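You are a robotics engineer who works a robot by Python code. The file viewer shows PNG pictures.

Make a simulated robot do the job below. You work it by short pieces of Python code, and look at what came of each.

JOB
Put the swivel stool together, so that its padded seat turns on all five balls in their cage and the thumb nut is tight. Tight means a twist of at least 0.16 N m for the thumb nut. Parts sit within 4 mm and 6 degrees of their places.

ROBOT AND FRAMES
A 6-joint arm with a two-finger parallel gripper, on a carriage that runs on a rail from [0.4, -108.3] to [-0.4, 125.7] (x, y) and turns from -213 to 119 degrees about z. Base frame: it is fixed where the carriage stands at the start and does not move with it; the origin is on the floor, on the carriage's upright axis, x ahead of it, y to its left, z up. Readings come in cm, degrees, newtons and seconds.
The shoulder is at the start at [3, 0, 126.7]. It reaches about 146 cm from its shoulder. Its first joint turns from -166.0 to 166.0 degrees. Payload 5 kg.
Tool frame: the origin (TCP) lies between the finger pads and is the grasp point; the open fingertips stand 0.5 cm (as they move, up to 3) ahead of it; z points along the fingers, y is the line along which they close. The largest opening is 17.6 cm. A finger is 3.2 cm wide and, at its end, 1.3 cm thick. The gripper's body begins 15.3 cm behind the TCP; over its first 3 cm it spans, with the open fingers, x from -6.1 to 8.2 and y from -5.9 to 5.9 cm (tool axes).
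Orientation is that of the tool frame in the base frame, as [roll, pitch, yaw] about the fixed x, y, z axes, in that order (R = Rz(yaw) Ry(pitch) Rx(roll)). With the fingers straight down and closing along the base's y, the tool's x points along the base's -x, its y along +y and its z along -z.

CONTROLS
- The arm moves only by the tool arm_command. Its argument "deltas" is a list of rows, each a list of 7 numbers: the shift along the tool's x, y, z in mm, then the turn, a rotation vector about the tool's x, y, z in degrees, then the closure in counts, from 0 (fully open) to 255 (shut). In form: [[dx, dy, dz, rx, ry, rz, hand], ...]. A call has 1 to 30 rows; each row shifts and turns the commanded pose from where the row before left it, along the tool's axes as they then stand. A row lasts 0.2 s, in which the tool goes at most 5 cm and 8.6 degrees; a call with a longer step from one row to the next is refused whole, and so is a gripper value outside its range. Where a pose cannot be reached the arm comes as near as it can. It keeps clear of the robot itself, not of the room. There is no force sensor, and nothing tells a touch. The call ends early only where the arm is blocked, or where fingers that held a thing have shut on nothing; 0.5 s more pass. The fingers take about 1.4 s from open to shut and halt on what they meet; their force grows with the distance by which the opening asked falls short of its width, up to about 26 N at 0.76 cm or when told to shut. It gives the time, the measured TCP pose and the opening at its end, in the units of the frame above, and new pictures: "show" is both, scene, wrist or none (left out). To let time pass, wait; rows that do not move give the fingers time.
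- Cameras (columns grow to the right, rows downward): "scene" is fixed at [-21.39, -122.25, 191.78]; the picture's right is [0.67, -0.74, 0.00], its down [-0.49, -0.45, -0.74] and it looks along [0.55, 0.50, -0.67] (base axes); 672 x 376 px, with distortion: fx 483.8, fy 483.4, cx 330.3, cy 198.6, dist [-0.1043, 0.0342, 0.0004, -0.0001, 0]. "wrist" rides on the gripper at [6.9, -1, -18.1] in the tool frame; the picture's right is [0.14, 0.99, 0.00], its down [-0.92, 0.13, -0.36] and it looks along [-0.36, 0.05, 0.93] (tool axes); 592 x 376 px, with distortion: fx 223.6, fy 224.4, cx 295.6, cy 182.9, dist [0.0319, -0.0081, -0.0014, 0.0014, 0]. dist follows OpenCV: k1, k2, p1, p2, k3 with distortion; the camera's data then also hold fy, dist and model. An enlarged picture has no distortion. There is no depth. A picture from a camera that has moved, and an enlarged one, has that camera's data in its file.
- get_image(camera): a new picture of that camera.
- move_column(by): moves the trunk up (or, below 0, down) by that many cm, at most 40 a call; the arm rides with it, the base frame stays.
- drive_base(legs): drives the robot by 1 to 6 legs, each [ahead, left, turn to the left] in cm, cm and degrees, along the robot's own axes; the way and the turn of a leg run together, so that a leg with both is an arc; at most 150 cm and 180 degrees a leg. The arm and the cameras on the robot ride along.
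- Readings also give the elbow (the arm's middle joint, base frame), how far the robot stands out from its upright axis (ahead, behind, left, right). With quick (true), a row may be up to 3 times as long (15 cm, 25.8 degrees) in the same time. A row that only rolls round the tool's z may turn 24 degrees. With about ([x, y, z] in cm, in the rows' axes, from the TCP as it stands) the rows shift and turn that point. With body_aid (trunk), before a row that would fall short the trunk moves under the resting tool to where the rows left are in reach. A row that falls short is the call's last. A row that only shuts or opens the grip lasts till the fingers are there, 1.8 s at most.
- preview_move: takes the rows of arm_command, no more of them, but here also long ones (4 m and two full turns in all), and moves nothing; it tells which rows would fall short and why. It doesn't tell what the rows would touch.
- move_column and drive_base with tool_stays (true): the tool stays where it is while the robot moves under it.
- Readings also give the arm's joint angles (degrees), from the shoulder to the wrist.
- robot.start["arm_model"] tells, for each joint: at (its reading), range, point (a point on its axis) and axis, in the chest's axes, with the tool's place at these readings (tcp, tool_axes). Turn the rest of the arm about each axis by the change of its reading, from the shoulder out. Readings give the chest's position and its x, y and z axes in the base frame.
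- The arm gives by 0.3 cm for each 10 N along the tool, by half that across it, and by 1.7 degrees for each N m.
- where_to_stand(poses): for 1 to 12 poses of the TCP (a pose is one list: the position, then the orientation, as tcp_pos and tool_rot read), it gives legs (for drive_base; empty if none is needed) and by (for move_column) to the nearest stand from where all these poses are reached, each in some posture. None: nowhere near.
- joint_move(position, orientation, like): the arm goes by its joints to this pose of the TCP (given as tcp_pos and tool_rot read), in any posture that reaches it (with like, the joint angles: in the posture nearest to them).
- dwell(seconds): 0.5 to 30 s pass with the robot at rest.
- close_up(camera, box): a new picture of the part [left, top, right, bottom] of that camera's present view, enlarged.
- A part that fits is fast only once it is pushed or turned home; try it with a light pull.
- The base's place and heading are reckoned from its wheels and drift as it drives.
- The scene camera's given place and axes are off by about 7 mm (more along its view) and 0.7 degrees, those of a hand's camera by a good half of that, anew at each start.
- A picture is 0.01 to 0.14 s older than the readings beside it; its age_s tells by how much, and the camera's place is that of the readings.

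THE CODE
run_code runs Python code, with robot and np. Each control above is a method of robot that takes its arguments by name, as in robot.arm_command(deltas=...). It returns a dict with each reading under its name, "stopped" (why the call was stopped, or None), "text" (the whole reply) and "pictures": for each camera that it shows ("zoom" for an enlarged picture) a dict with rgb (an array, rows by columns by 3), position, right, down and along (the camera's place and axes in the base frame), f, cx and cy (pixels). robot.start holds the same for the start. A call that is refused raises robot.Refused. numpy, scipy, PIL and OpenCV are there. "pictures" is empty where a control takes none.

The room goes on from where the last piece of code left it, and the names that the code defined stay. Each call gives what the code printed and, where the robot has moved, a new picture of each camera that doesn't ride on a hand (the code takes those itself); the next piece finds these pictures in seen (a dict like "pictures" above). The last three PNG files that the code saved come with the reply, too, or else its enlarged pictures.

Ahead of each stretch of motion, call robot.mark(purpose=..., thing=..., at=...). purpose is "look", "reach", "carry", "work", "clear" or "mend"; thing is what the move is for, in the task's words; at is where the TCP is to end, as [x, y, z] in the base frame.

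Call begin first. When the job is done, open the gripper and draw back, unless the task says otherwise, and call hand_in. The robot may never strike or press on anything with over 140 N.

Request:
begin()

```text
The code runs in /workdir/runs/start0.
clock: 0.0
tcp_pos: [5.26, -65.44, 110.82]
tool_rot: [179.9, 0.1, -180.0]
finger_gap: 17.6
joint angles: [88.0, 29.6, 0.0, 117.3, 0.0, 33.2, -88.0]
elbow: [4.14, -35.73, 181.16]
trunk travel left (down, up): [-23.4, 11.6]
robot x, y, heading: [0.2, -0.09, 0.0]
stands out: [24.7, 24.7, 148.8, 131.3]
chest position: [-0.02, 0.01, 126.75]
chest axes: [[1.0, 0.0, 0.0], [0.0, 1.0, 0.0], [0.0, 0.0, 1.0]]
at 0 s; pictures: scene
```

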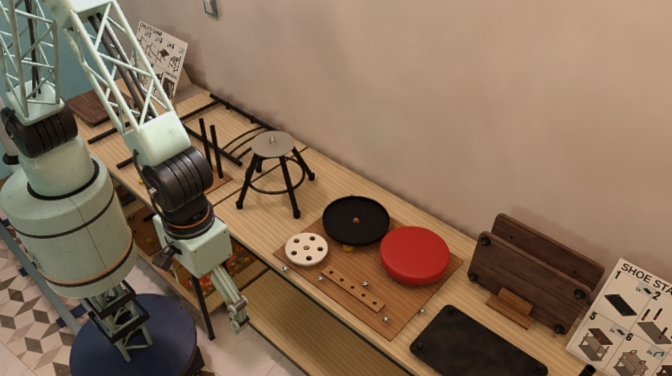

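```python
from PIL import Image
import cv2
s=robot.start
for k,v in s.items():
    if k!='pictures': print(k,':',v)
print(s['pictures'].keys())
for k,v in s['pictures']['scene'].items():
    if k!='rgb': print(k,v)
def save(p,name):
    Image.fromarray(p['rgb']).save(name)
a=robot.close_up(camera='scene',box=[260,180,480,345]); save(a['pictures']['zoom'],'z1.png'); print({k:v for k,v in a['pictures']['zoom'].items() if k!='rgb'}, a['pictures']['zoom']['rgb'].shape)
b=robot.close_up(camera='scene',box=[200,110,360,230]); save(b['pictures']['zoom'],'z2.png')
c=robot.get_image(camera='wrist'); save(c['pictures']['wrist'],'w.png')
```

```text
stopped : None
text : clock: 0.0
tcp_pos: [5.26, -65.44, 110.82]
tool_rot: [179.9, 0.1, -180.0]
finger_gap: 17.6
joint angles: [88.0, 29.6, 0.0, 117.3, 0.0, 33.2, -88.0]
elbow: [4.14, -35.73, 181.16]
trunk travel left (down, up): [-23.4, 11.6]
robot x, y, heading: [0.2, -0.09, 0.0]
stands out: [24.7, 24.7, 148.8, 131.3]
chest position: [-0.02, 0.01, 126.75]
chest axes: [[1.0, 0.0, 0.0], [0.0, 1.0, 0.0], [0.0, 0.0, 1.0]]
clock : 0.0
tcp_pos : [5.26, -65.44, 110.82]
tool_rot : [179.9, 0.1, -180.0]
finger_gap : 17.6
joint angles : [88.0, 29.6, 0.0, 117.3, 0.0, 33.2, -88.0]
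elbow : [4.14, -35.73, 181.16]
trunk travel left (down, up) : [-23.4, 11.6]
robot x, y, heading : [0.2, -0.09, 0.0]
stands out : [24.7, 24.7, 148.8, 131.3]
chest position : [-0.02, 0.01, 126.75]
chest axes : [[1.0, 0.0, 0.0], [0.0, 1.0, 0.0], [0.0, 0.0, 1.0]]
arm_model : {'at': [88.04, 29.57, 0.0, 117.26, -0.01, 33.18, -88.04], 'range': [[-164.0, 164.0], [-84.0, 118.0], [0.0, 0.0], [2.0, 147.0], [-164.0, 164.0], [-115.0, 115.0], [-172.0, 172.0]], 'point': [[3.0, 0.0, -17.8], [3.0, 0.0, 0.0], [3.33, -9.61, 16.95], [4.23, -35.95, 54.28], [4.64, -47.94, 44.14], [5.23, -65.44, 17.37], [5.23, -65.44, 10.37]], 'axis': [[0.0, 0.0, -1.0], [0.9994, 0.0341, 0.0], [0.0, 0.0, 0.0], [0.9994, 0.0341, 0.0], [0.0187, -0.5469, -0.837], [0.9994, 0.0343, -0.0001], [-0.0001, 0.0, -1.0]], 'slides': [False, False, False, False, False, False, False], 'tcp': [5.23, -65.44, -15.93], 'tool_axes': [[-1.0, 0.0, 0.0001], [0.0, 1.0, 0.0], [-0.0001, 0.0, -1.0]]}
dict_keys(['scene', 'wrist'])
position [ -21.39 -122.25  191.78]
right [ 0.6746 -0.7381  0.    ]
down [-0.4942 -0.4517 -0.7428]
along [ 0.5483  0.5011 -0.6695]
f 483.8
cx 330.3
cy 198.6
fy 483.4
dist [-1.043e-01  3.420e-02  4.000e-04 -1.000e-04  0.000e+00]
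model radial
age_s 0.088
{'position': array([ -21.39, -122.25,  191.78]), 'right': array([ 0.6746, -0.7381,  0.    ]), 'down': array([-0.4942, -0.4517, -0.7428]), 'along': array([ 0.5483,  0.5011, -0.6695]), 'f': 1086.2, 'cx': 244.5, 'cy': 42.3, 'age_s': 0.088} (378, 672, 3)
at 0 s; pictures: z1.png, z2.png, w.png
```

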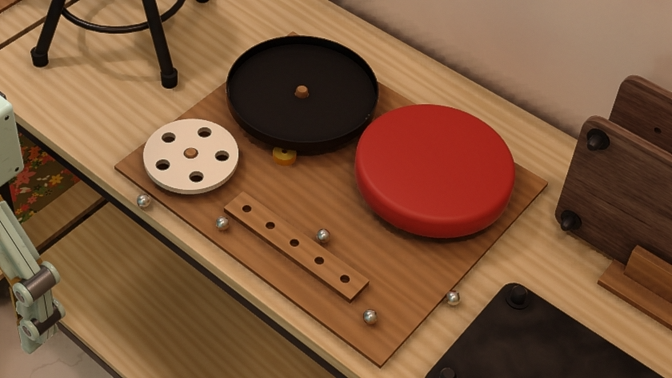

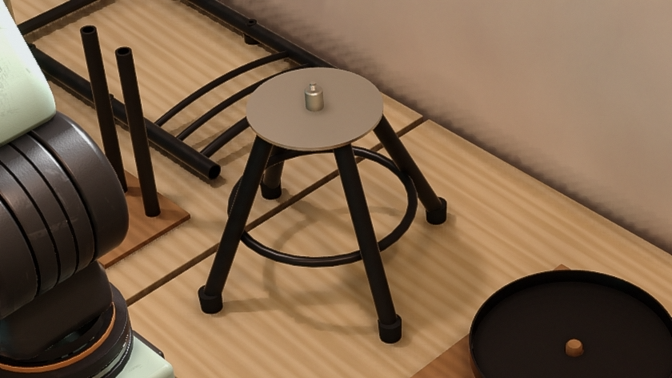

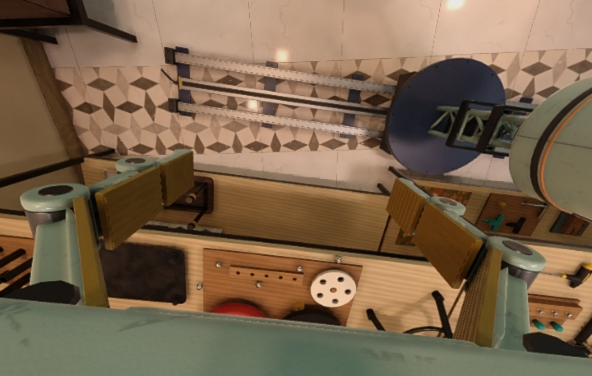

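```python
def zoom(cam,box,name):
    a=robot.close_up(camera=cam,box=box); p=a['pictures']['zoom']; save(p,name); return p
z_sheet=zoom('scene',[110,15,210,100],'z1.png')
z_sp=zoom('scene',[240,120,310,165],'z2.png')
z_nut=zoom('scene',[275,220,365,275],'z3.png')
```

```text
at 0 s; pictures: z1.png, z2.png, z3.png
```

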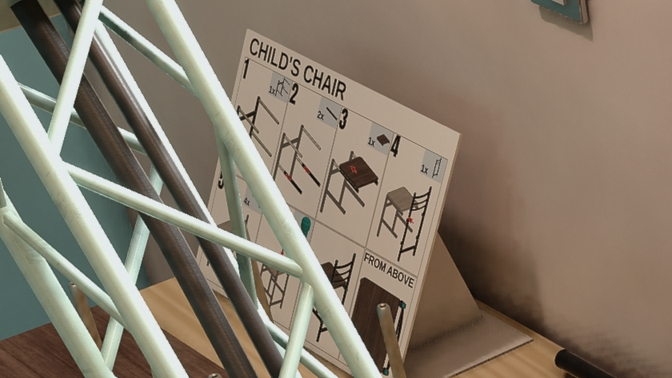

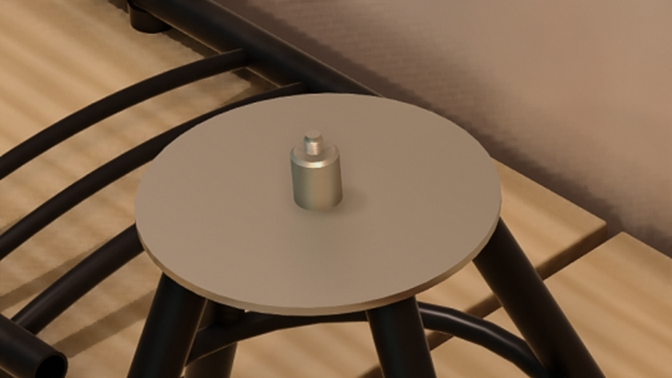

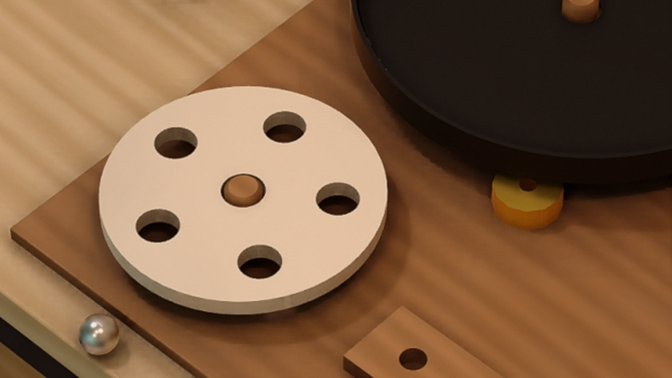

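```python
zw1=zoom('wrist',[185,235,375,335],'z1.png')
zw2=zoom('wrist',[290,245,390,325],'z2.png')
zs3=zoom('scene',[315,185,465,295],'z3.png')
for p in (zw1,zw2,zs3): print({k:v for k,v in p.items() if k!='rgb'},p['rgb'].shape)
```

```text
{'position': array([ -1.63, -66.54, 128.78]), 'right': array([-1.393e-01,  9.902e-01, -2.000e-04]), 'down': array([0.9226, 0.1298, 0.3632]), 'along': array([ 0.3597,  0.0503, -0.9318]), 'f': 701.1, 'cx': 344.6, 'cy': -126.5, 'age_s': 0.043} (380, 592, 3)
{'position': array([ -1.63, -66.54, 128.78]), 'right': array([-1.393e-01,  9.902e-01, -2.000e-04]), 'down': array([0.9226, 0.1298, 0.3632]), 'along': array([ 0.3597,  0.0503, -0.9318]), 'f': 1075.4, 'cx': 84.4, 'cy': -295.7, 'age_s': 0.043} (380, 592, 3)
{'position': array([ -21.39, -122.25,  191.78]), 'right': array([ 0.6746, -0.7381,  0.    ]), 'down': array([-0.4942, -0.4517, -0.7428]), 'along': array([ 0.5483,  0.5011, -0.6695]), 'f': 1641.0, 'cx': 130.7, 'cy': 46.5, 'age_s': 0.088} (378, 672, 3)
at 0 s; pictures: z1.png, z2.png, z3.png
```

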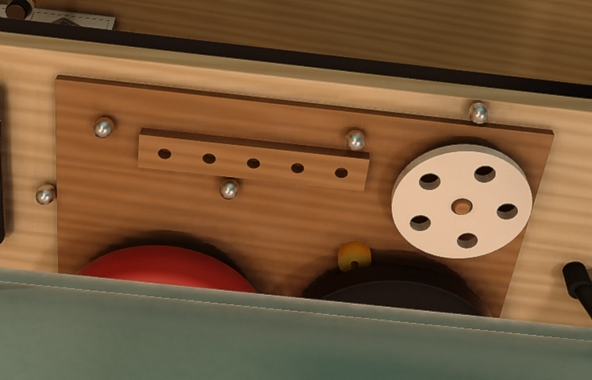

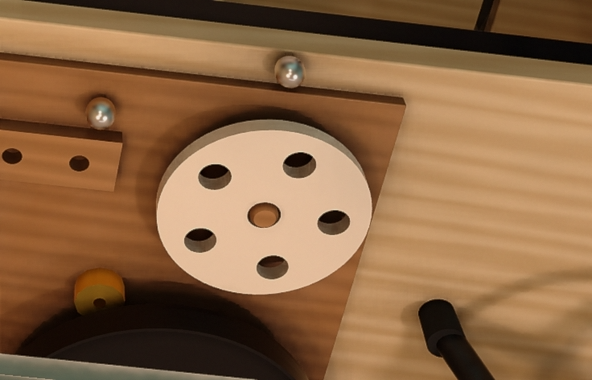

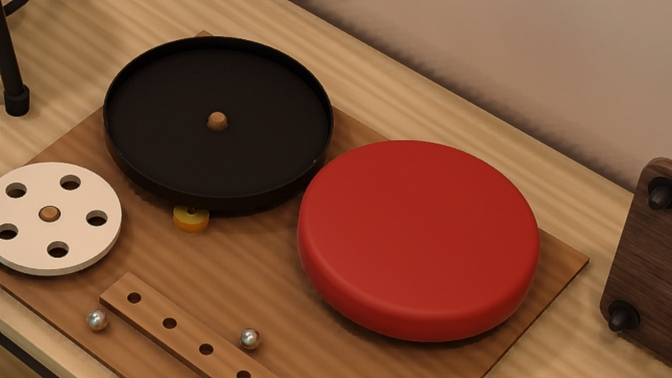

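```python
np.set_printoptions(precision=2,suppress=True)
def ray(p,u,v):
    if 'dist' in p and p.get('dist') is not None:
        K=np.array([[p['f'],0,p['cx']],[0,p.get('fy',p['f']),p['cy']],[0,0,1]])
        x,y=cv2.undistortPoints(np.array([[[u,v]]],float),K,np.array(p['dist'],float))[0,0]
    else:
        x=(u-p['cx'])/p['f']; y=(v-p['cy'])/p['f']
    d=x*np.array(p['right'])+y*np.array(p['down'])+np.array(p['along'])
    return np.array(p['position'],float),d/np.linalg.norm(d)
def tri(*obs):
    A=np.zeros((3,3));b=np.zeros(3);rs=[]
    for p,u,v in obs:
        o,d=ray(p,u,v);M=np.eye(3)-np.outer(d,d);A+=M;b+=M@o;rs.append((o,M))
    X=np.linalg.solve(A,b)
    return X,[round(float(np.linalg.norm(M@(X-o))),2) for o,M in rs]
def onz(p,u,v,z):
    o,d=ray(p,u,v);return o+d*(z-o[2])/d[2]
def proj(p,X):
    X=np.atleast_2d(X)-np.array(p['position'])
    c=np.stack([X@np.array(p['right']),X@np.array(p['down']),X@np.array(p['along'])],1)
    if 'dist' in p and p.get('dist') is not None:
        K=np.array([[p['f'],0,p['cx']],[0,p.get('fy',p['f']),p['cy']],[0,0,1]])
        return cv2.projectPoints(c,np.zeros(3),np.zeros(3),K,np.array(p['dist'],float))[0][:,0]
    return np.stack([p['cx']+p['f']*c[:,0]/c[:,2],p['cy']+p['f']*c[:,1]/c[:,2]],1)
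zs1=a['pictures']['zoom']; zs2=b['pictures']['zoom']
pairs={'b1':((144,201),(478.5,112)),'b2':((222.5,223.5),(355.5,140)),'b3':((323,236),(229,189)),'b4':((370,317),(104,127)),'b5':((453,298),(45.5,194)),
'cagepeg':((191,152),(462,207.5)),'nut':((284,154),(354,264)),'cornerNL':((115,165),(553,133)),'cornerNR':((381,362),(57,78)),'h1':((247,208.5),(341,173)),'h5':((345,279),(164.5,153.5))}
for k,(A,B) in pairs.items(): print(k,*tri((zs1,*A),(zw1,*B)))
```

```text
b1 [ 39.05 -48.7   78.03] [0.05, 0.05]
b2 [ 43.24 -59.27  78.44] [0.04, 0.04]
b3 [ 50.78 -70.17  78.19] [0.09, 0.09]
b4 [ 45.45 -82.04  77.73] [0.15, 0.15]
b5 [ 55.12 -87.74  76.94] [0.14, 0.14]
cagepeg [ 48.27 -48.61  80.11] [0.12, 0.12]
nut [ 57.74 -57.37  78.93] [0.16, 0.16]
cornerNL [ 40.56 -41.35  78.11] [0.26, 0.26]
cornerNR [ 41.73 -86.59  76.69] [0.07, 0.07]
h1 [ 47.19 -60.03  78.53] [0.0, 0.0]
h5 [ 47.58 -76.4   77.97] [0.1, 0.1]
at 0 s; pictures: none, as the robot has not moved
```

```python
z_pan=zoom('scene',[310,190,405,255],'z1.png')
z_cush=zoom('scene',[365,220,470,292],'z2.png')
z_st=zoom('scene',[225,122,325,225],'z3.png')
for p in (z_pan,z_cush,z_st): print({k:v for k,v in p.items() if k in('f','cx','cy')})
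```

```text
{'f': 2794.8, 'cx': 177.9, 'cy': 50.0}
{'f': 2495.0, 'cx': -118.5, 'cy': -110.4}
{'f': 1759.5, 'cx': 538.5, 'cy': 280.9}
at 0 s; pictures: z1.png, z2.png, z3.png
```

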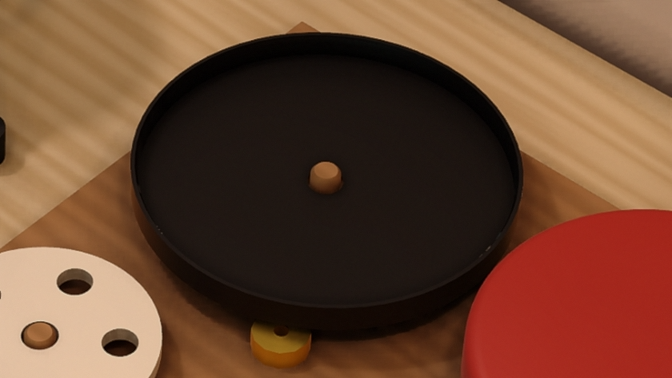

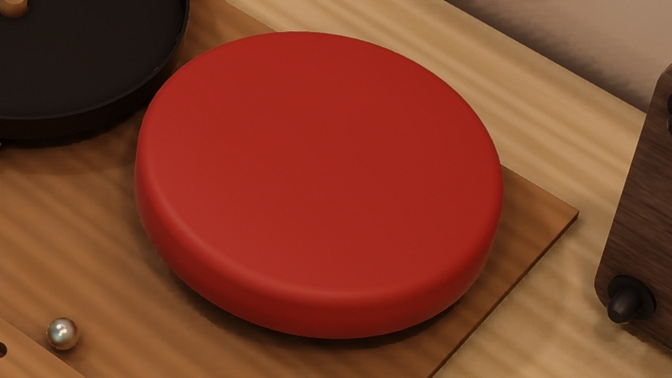

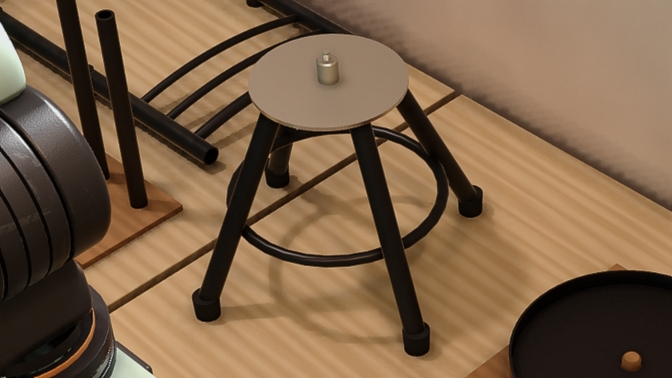

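```python
from scipy.optimize import least_squares
def fitc(P):
    P=np.array(P)[:,:2];A=np.c_[2*P,np.ones(len(P))];s=np.linalg.lstsq(A,(P**2).sum(1),rcond=None)[0]
    r=np.sqrt(s[2]+s[0]**2+s[1]**2);return s[:2],round(r,3),round(float(np.std(np.linalg.norm(P-s[:2],axis=1))),3)
def circ(p,pts,z): return fitc([onz(p,u,v,z) for u,v in pts])
for z in (81,82,83): print('pan',z,circ(z_pan,[(131,168),(327,33),(523,175),(330,307),(200,268),(488,250)],z))
for z in (81,82,83): print('cush',z,circ(z_cush,[(137,155),(300,32),(502,185),(340,305),(180,68),(450,88)],z))
print('cage',circ(z_nut,[(99,190),(243,87),(387,190),(245,301)],80))
feet=[onz(z_st,u,v,77) for u,v in [(208,311),(416,346),(470,209),(278,179)]];print(np.array(feet),np.mean(feet,0))
for z in (94,96,98,100): print('plate',z,circ(z_sp,[(135,200),(318,93),(501,195),(318,309)],z))
print('nut',circ(z_nut,[(492,186),(563,188),(528,210)],79))
im=z_pan['rgb'].astype(float);Image.fromarray((255*(im/255)**0.45).astype('uint8')).resize((1344,756),Image.LANCZOS).save('z1.png')
im=z_cush['rgb'].astype(float);Image.fromarray((255*(im/255)**0.45).astype('uint8')).resize((1344,756),Image.LANCZOS).save('z2.png')
zw3=zoom('wrist',[195,285,355,330],'z3.png')
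im=zw3['rgb'].astype(float);Image.fromarray((255*(im/255)**0.45).astype('uint8')).resize((1184,760),Image.LANCZOS).save('z3.png')
```

```text
pan 81 (array([ 68.01, -51.97]), np.float64(11.046), 0.057)
pan 82 (array([ 67.2 , -52.61]), np.float64(10.946), 0.057)
pan 83 (array([ 66.39, -53.24]), np.float64(10.847), 0.056)
cush 81 (array([ 69.03, -74.59]), np.float64(10.7), 0.034)
cush 82 (array([ 68.21, -75.02]), np.float64(10.604), 0.033)
cush 83 (array([ 67.39, -75.46]), np.float64(10.507), 0.033)
cage (array([ 48.28, -48.52]), np.float64(6.534), 0.01)
[[ 48.12 -15.91  77.  ]
 [ 58.16 -34.02  77.  ]
 [ 75.99 -23.79  77.  ]
 [ 66.01  -5.63  77.  ]] [ 62.07 -19.84  77.  ]
plate 94 (array([ 66.33, -15.03]), np.float64(7.666), 0.055)
plate 96 (array([ 64.54, -17.22]), np.float64(7.509), 0.054)
plate 98 (array([ 62.74, -19.41]), np.float64(7.353), 0.053)
plate 100 (array([ 60.95, -21.61]), np.float64(7.196), 0.052)
nut (array([ 58.05, -57.19]), np.float64(1.646), 0.0)
at 0 s; pictures: z1.png, z2.png, z3.png
```

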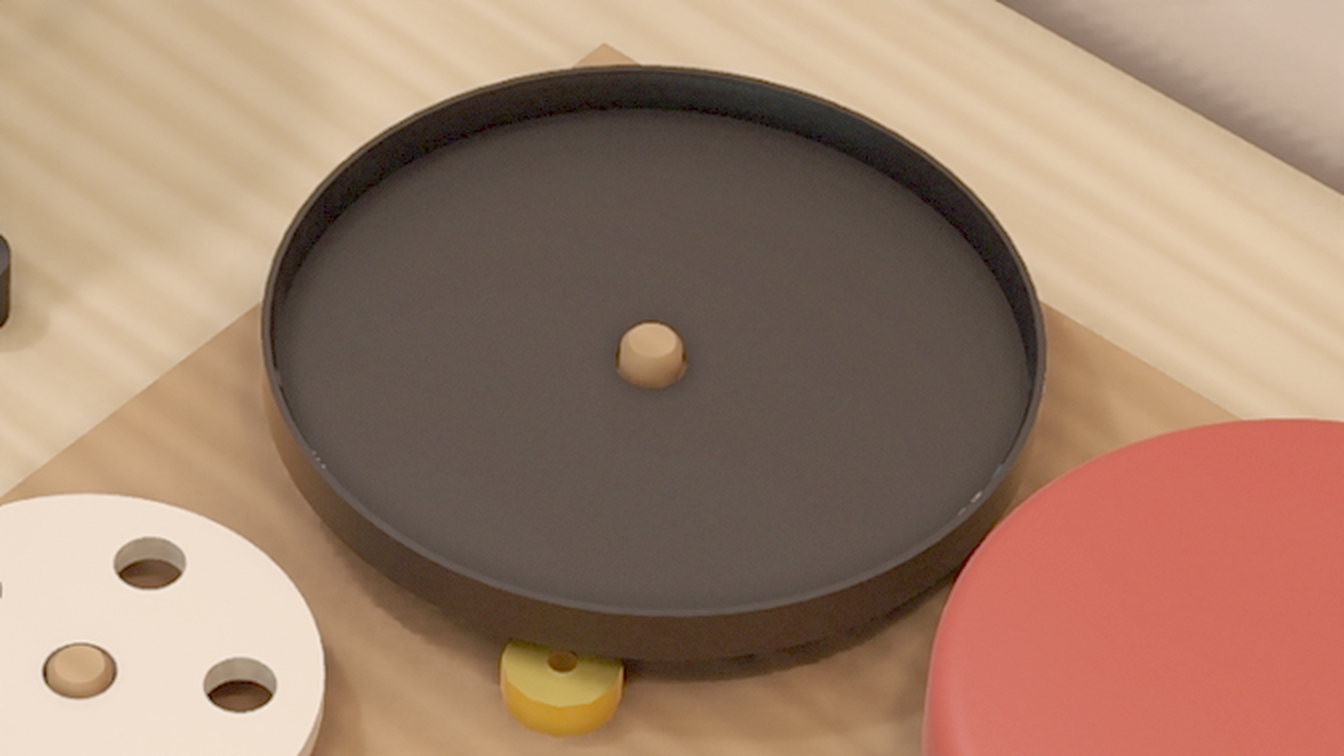

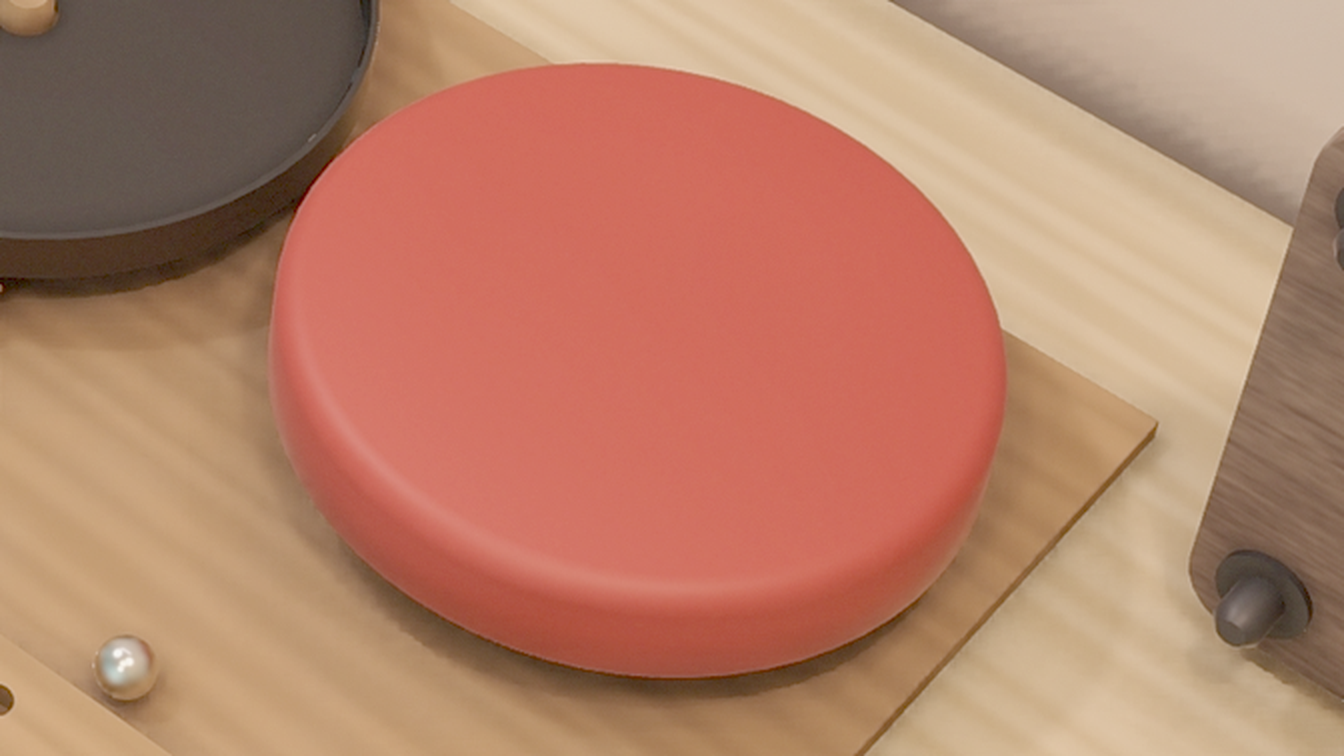

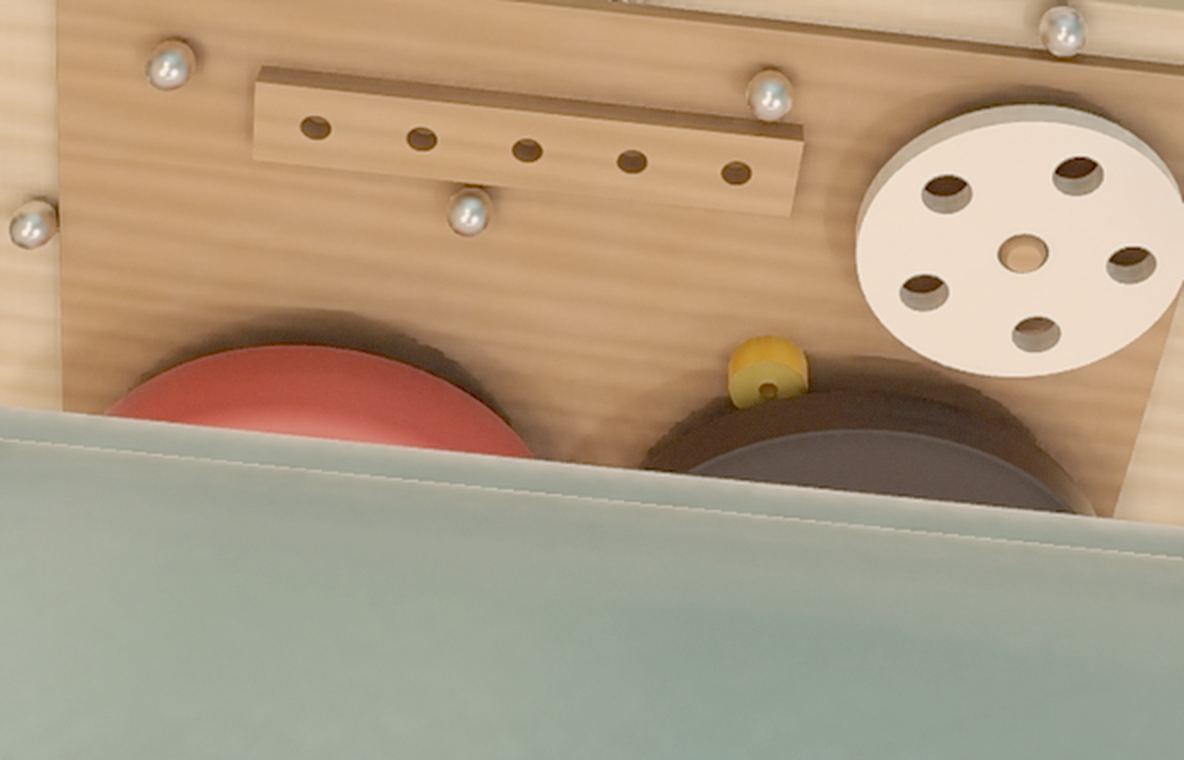

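```python
def up(p,name,k=2,g=1.0):
    im=p['rgb'].astype(float);h,w=im.shape[:2]
    Image.fromarray((255*(im/255)**g).astype('uint8')).resize((w*k,h*k),Image.LANCZOS).save(name)
fL0=zoom('wrist',[70,135,230,260],'z1.png');up(fL0,'z1.png',2,0.7)
fR0=zoom('wrist',[360,165,520,295],'z2.png');up(fR0,'z2.png',2,0.7)
fS0=zoom('scene',[140,205,290,345],'z3.png');up(fS0,'z3.png',2,0.7)
```

```text
at 0 s; pictures: z1.png, z2.png, z3.png
```

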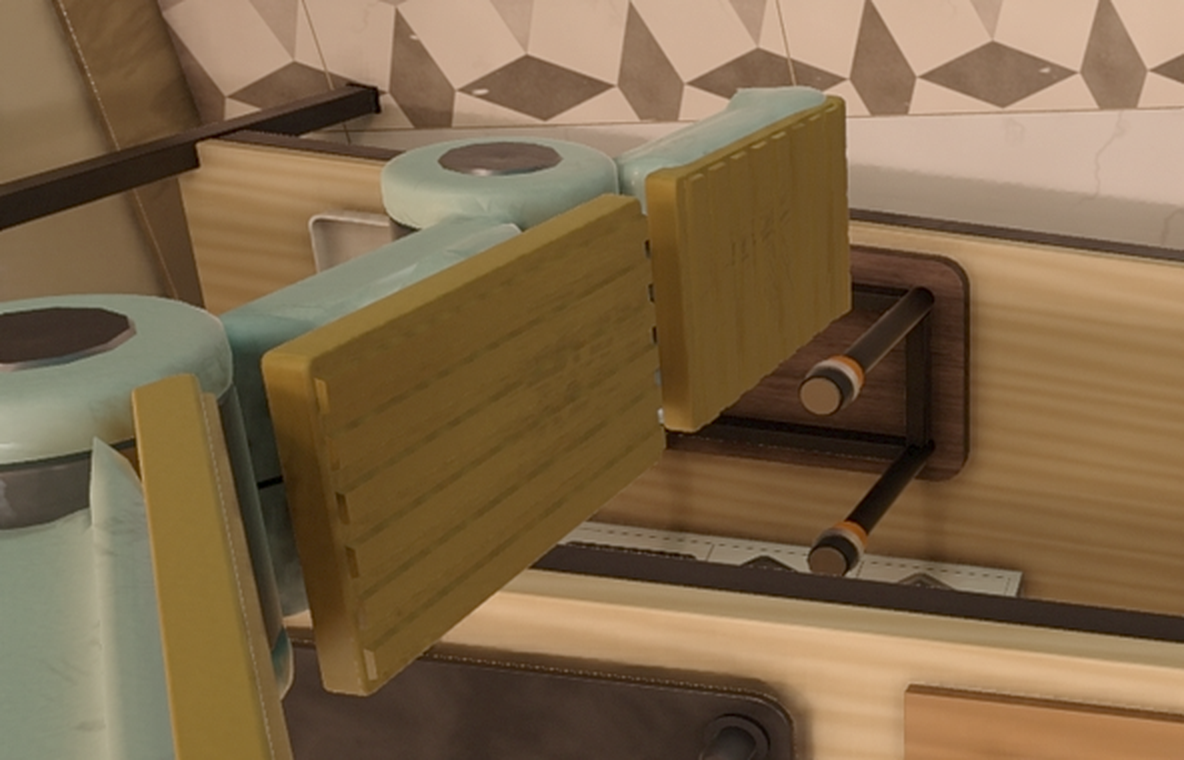

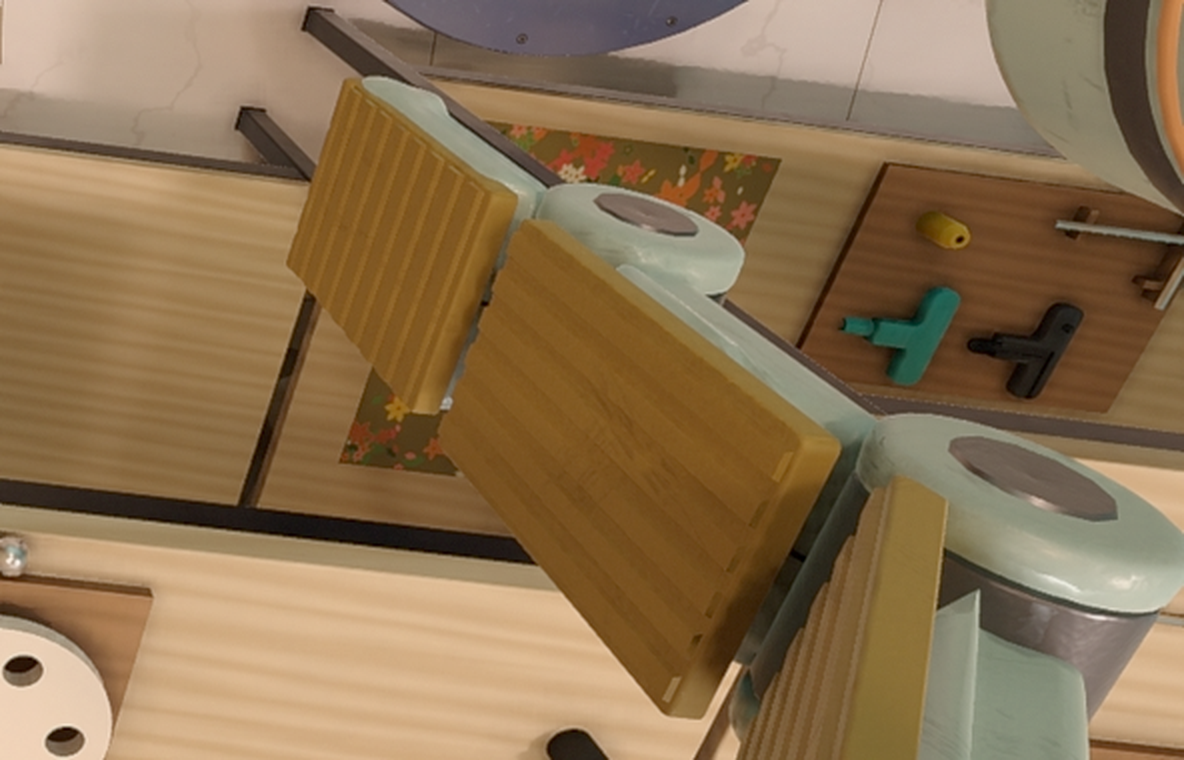

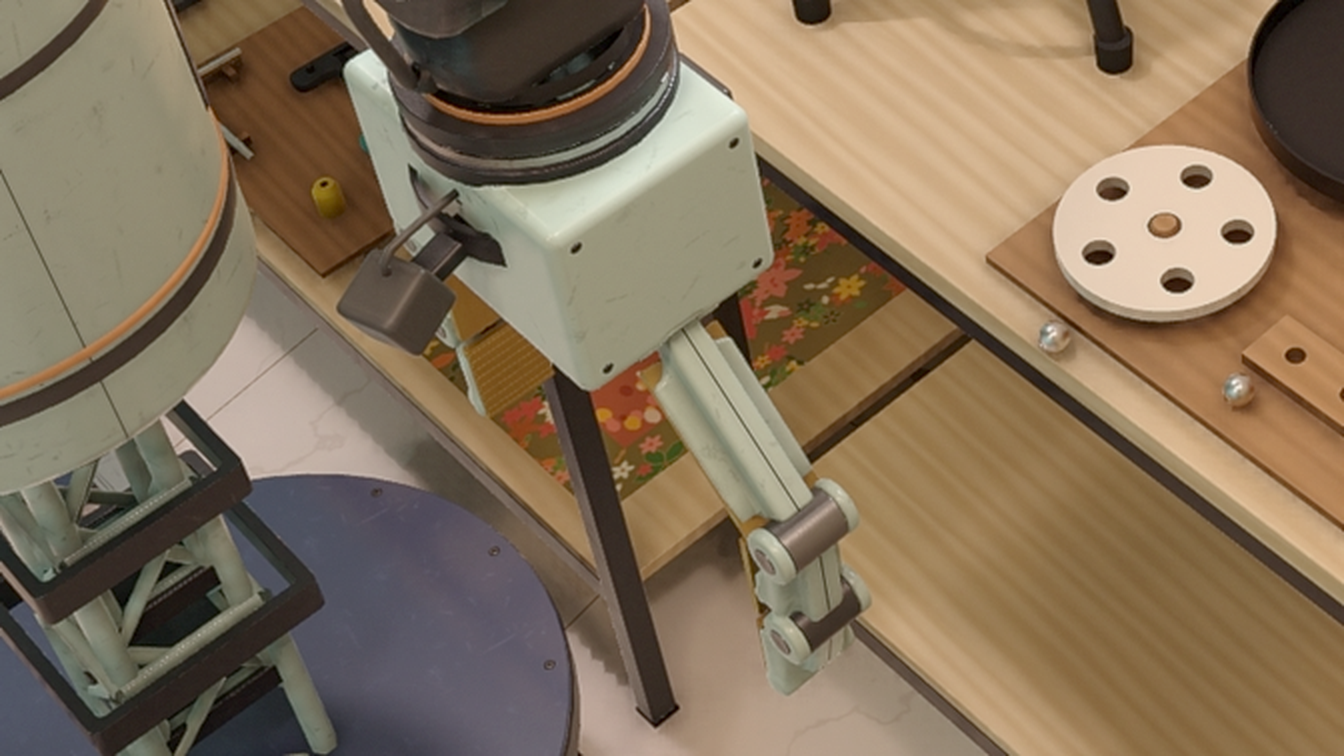

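```python
from scipy.spatial.transform import Rotation as Rot, Slerp
def Rm(rpy): return Rot.from_euler('xyz',rpy,degrees=True).as_matrix()
st=dict(robot.start)
def pose(r=None):
    r=r or st
    return np.array(r['tcp_pos'],float),Rm(r['tool_rot'])
def tool_ray(p,u,v,r=None):
    t,R=pose(r);o,d=ray(p,u,v);return R.T@(o-t),R.T@d
def onx(p,u,v,x,r=None):
    o,d=tool_ray(p,u,v,r);return o+d*(x-o[0])/d[0]
for nm,p,pts in (('L',fL0,[(845,98,1.6),(851,308,-1.6),(680,175,1.6),(695,430,-1.6),(638,198,1.6),(665,447,-1.6),(310,358,1.6),(368,694,-1.6),(195,376,1.6),(272,755,1.6),(500,158,1.9),(60,335,1.9)]),
                 ('R',fR0,[(346,80,1.6),(287,263,-1.6),(497,195,1.6),(415,412,-1.6),(522,222,1.6),(438,432,-1.6),(806,440,1.6),(668,714,-1.6),(895,478,1.6),(840,755,1.6),(645,213,1.9),(1032,478,1.9)])):
    for u,v,x in pts: print(nm,onx(p,u/2,v/2,x))
print(tool_ray(fL0,fL0['cx'],fL0['cy']))
print(c.keys())
```

```text
L [ 1.6  -8.67 -0.26]
L [-1.6  -8.83  0.15]
L [ 1.6  -8.85 -3.94]
L [-1.6  -9.01 -3.72]
L [ 1.6  -8.84 -4.75]
L [-1.6  -9.11 -4.17]
L [ 1.6  -8.97 -8.77]
L [-1.6  -9.16 -8.58]
L [ 1.6  -9.41 -9.22]
L [  1.6   -6.2  -12.61]
L [  1.9  -10.05  -4.93]
L [  1.9  -10.09  -9.4 ]
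R [ 1.6   8.11 -0.25]
R [-1.6   8.37  0.25]
R [ 1.6   8.3  -4.06]
R [-1.6   8.53 -3.71]
R [ 1.6   8.19 -4.79]
R [-1.6   8.63 -4.12]
R [ 1.6   8.39 -8.79]
R [-1.6   8.65 -8.55]
R [ 1.6   8.81 -9.21]
R [  1.6    5.89 -12.28]
R [ 1.9   9.48 -4.8 ]
R [ 1.9   9.57 -9.46]
(array([  6.86,  -1.07, -17.97]), array([-0.36,  0.05,  0.93]))
dict_keys(['stopped', 'text', 'taken', 'pictures'])
at 0 s; pictures: none, as the robot has not moved
```

```python
cmd={'p':np.array(st['tcp_pos'],float),'R':Rm([180,0,180]),'g':0}
def down(yaw=0): return Rot.from_euler('z',yaw,degrees=True).as_matrix()@Rm([180,0,180])
def rows_from(poses,p0=None,R0=None):
    p=cmd['p'] if p0 is None else p0;R=cmd['R'] if R0 is None else R0;rows=[]
    for q,Q,g in poses:
        rows.append([*map(float,10*R.T@(q-p)),*map(float,Rot.from_matrix(R.T@Q).as_rotvec(degrees=True)),int(round(g))]);p,R=q,Q
    return rows
def plan(wps,R=None,g=None,step=4.0,rstep=7.5,blend=4.0,gspan=(0,1),rspan=(0,1),ease=True):
    P=[cmd['p']]+[np.array(w,float) for w in wps]
    pts=[P[0]]
    for i in range(1,len(P)-1):
        a_,b_,c_=P[i-1],P[i],P[i+1];la=np.linalg.norm(b_-a_);lc=np.linalg.norm(c_-b_)
        ra=min(blend,la/2);rc=min(blend,lc/2);s_=b_+(a_-b_)/la*ra;e_=b_+(c_-b_)/lc*rc
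        for t in np.linspace(0,1,12): pts.append((1-t)**2*s_+2*t*(1-t)*b_+t*t*e_)
    pts.append(P[-1]);pts=np.array(pts)
    S=np.r_[0,np.cumsum(np.linalg.norm(np.diff(pts,axis=0),axis=1)+1e-9)]
    R1=cmd['R'] if R is None else R;g1=cmd['g'] if g is None else g
    rv=Rot.from_matrix(R1@cmd['R'].T).as_rotvec();ang=np.degrees(np.linalg.norm(rv))
    n=max(1,int(np.ceil(max(S[-1]/step,ang/rstep/(rspan[1]-rspan[0])))))
    w=np.ones(n)
    if ease and n>=2: w=np.r_[0.4,0.8,np.ones(n-2),0.6,0.25]
    U=np.cumsum(w)/w.sum();out=[]
    for u in U:
        q=np.array([np.interp(u*S[-1],S,pts[:,k]) for k in range(3)])
        ur=np.clip((u-rspan[0])/(rspan[1]-rspan[0]),0,1);ug=np.clip((u-gspan[0])/(gspan[1]-gspan[0]),0,1)
        out.append((q,Rot.from_rotvec(rv*ur).as_matrix()@cmd['R'],cmd['g']+(g1-cmd['g'])*ug))
    return out
def run(poses,**kw):
    global st
    for i in range(0,len(poses),30):
        ch=poses[i:i+30]
        r=robot.arm_command(deltas=rows_from(ch),**kw);st=r
        cmd['p'],cmd['R'],cmd['g']=ch[-1][0],ch[-1][1],int(round(ch[-1][2]))
        if r['stopped']:
            print('STOPPED',r['text']);cmd['p'],cmd['R']=pose(r);break
    print('t',r['clock'],'tcp',r['tcp_pos'],'cmd',cmd['p'],'rot',r['tool_rot'],'gap',r['finger_gap'],'J',r['joint angles'])
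    return r
def go(wps,**kw): return run(plan(wps,**kw))
def grip(g,n=1): return run([(cmd['p'],cmd['R'],g)]*n)
def zoom(cam,box,name=None,k=1,g=1.0):
    p=robot.close_up(camera=cam,box=[int(round(x)) for x in box])['pictures']['zoom'];p['cam']=cam;p['tcp']=pose()
    if name: up(p,name,k,g)
    return p
def full(cam,name=None,k=2,g=1.0):
    p=robot.get_image(camera=cam)['pictures'][cam];p['cam']=cam;p['tcp']=pose()
    if name: up(p,name,k,g)
    return p
for p in (zw1,zw2,zw3,fL0,fR0): p['cam']='wrist';p['tcp']=pose()
for p in (zs1,zs2,zs3,z_sp,z_nut,z_pan,z_cush,z_st,fS0): p['cam']='scene';p['tcp']=pose()
w0=full('wrist')
robot.mark(purpose='reach',thing='ball cage',at=[48.3,-48.5,81.2])
go([[48.3,-48.5,103]],R=down(0),g=0)
w1=full('wrist','w.png')
```

```text
t 3.4 tcp [48.32, -48.54, 102.88] cmd [ 48.3 -48.5 103. ] rot [-179.9, -0.2, -180.0] gap 17.6 J [46.9, 36.1, 0.0, 118.2, -0.4, 25.9, -46.5]
at 3 s; pictures: scene, w.png
```

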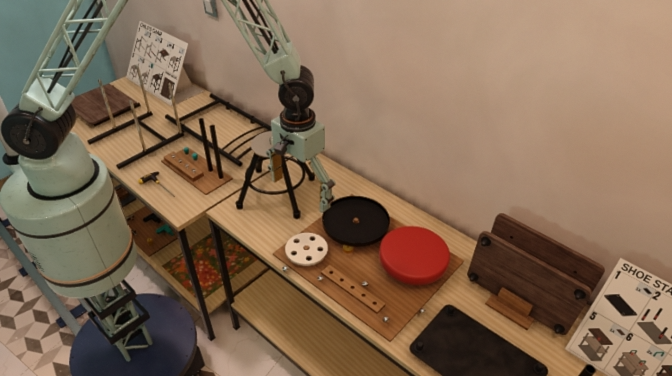

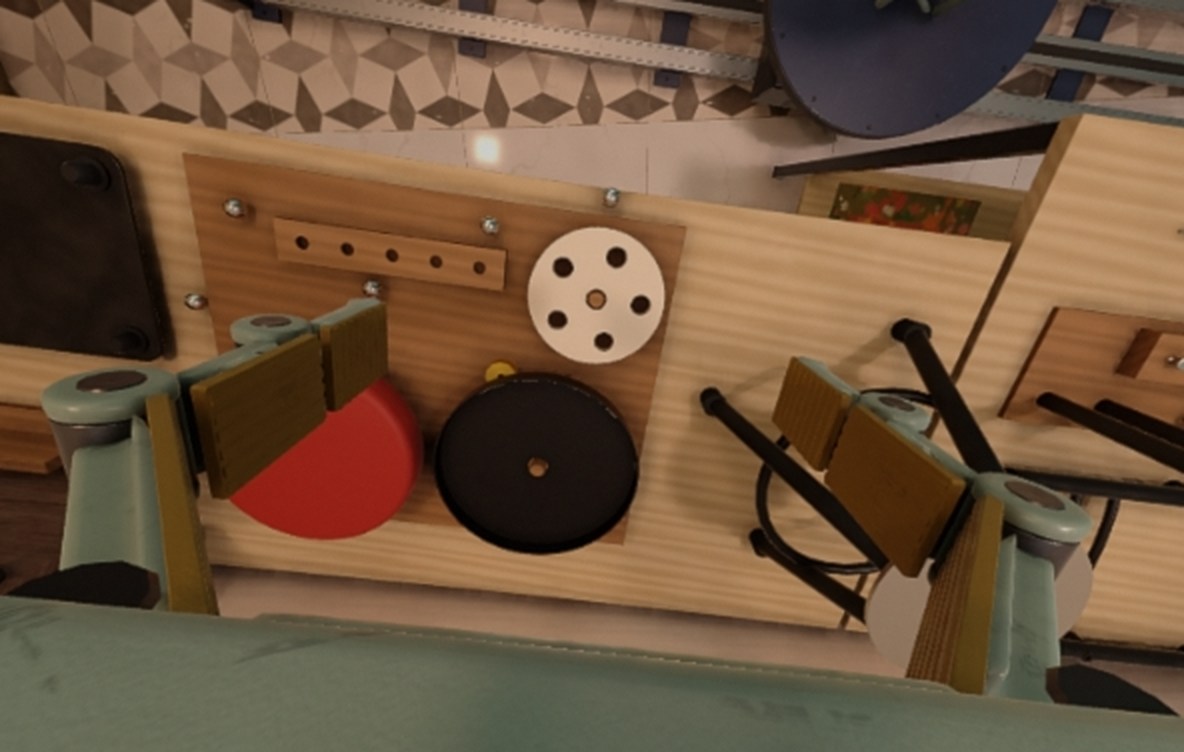

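```python
w1a=zoom('wrist',[225,85,355,195],'z1.png',2,0.8)
w1b=zoom('wrist',[80,65,260,165],'z2.png',2,0.8)
w1c=zoom('wrist',[160,170,335,285],'z3.png',2,0.55)
w1d=zoom('wrist',[100,170,240,285])
```

```text
at 3 s; pictures: z1.png, z2.png, z3.png
```

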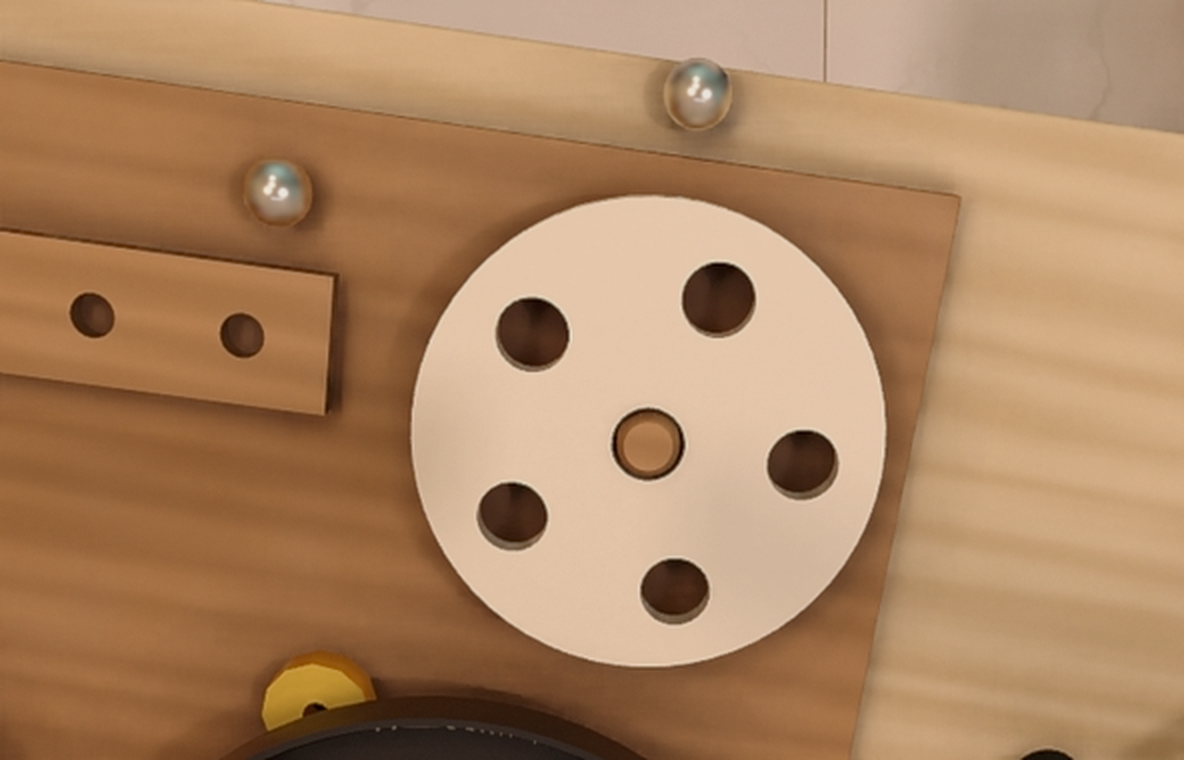

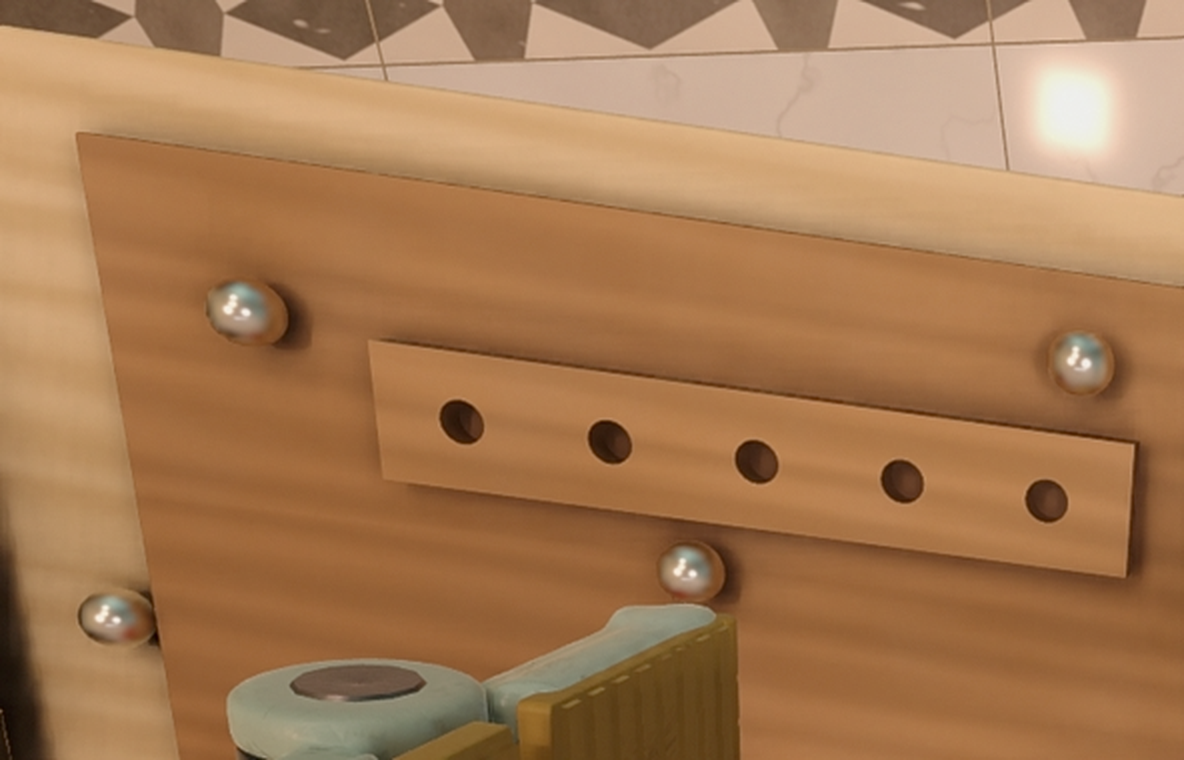

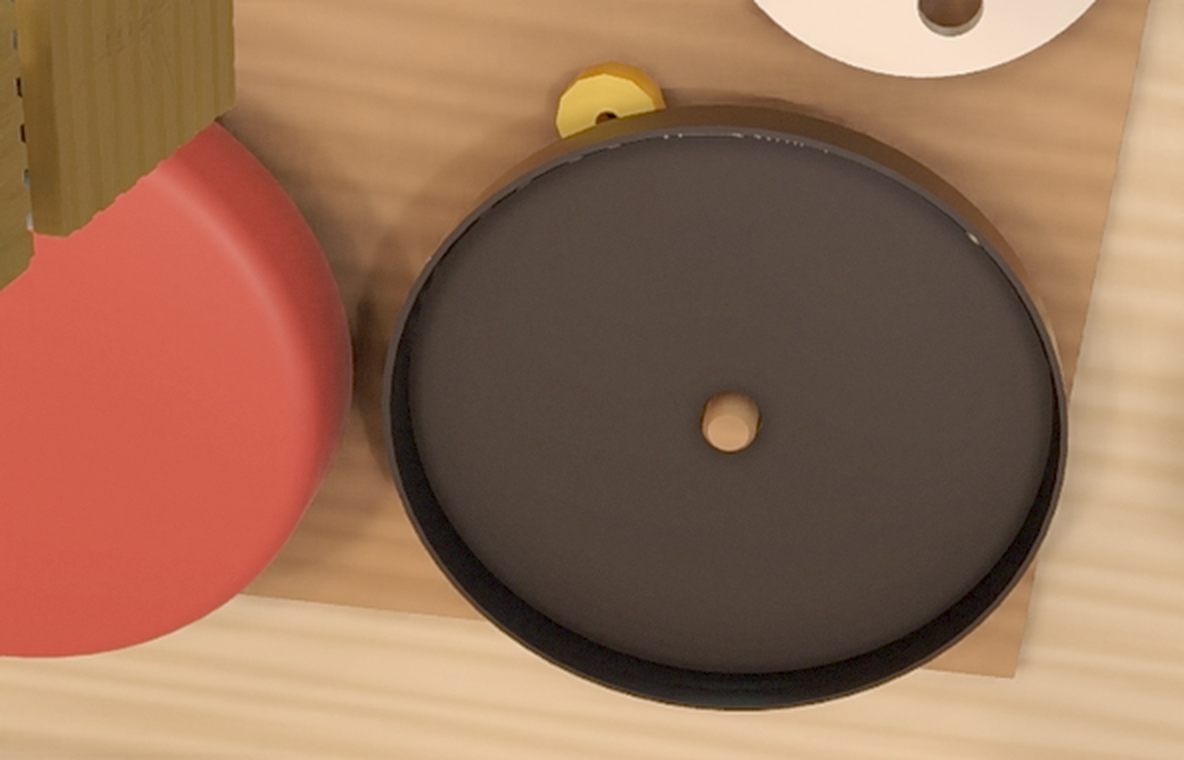

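```python
s1a=zoom('scene',[270,225,365,290],'z1.png',2,0.8)
s1b=zoom('scene',[315,260,430,345],'z2.png',2,0.8)
s1c=zoom('scene',[255,140,345,222],'z3.png',2,0.7)
```

```text
at 3 s; pictures: z1.png, z2.png, z3.png
```

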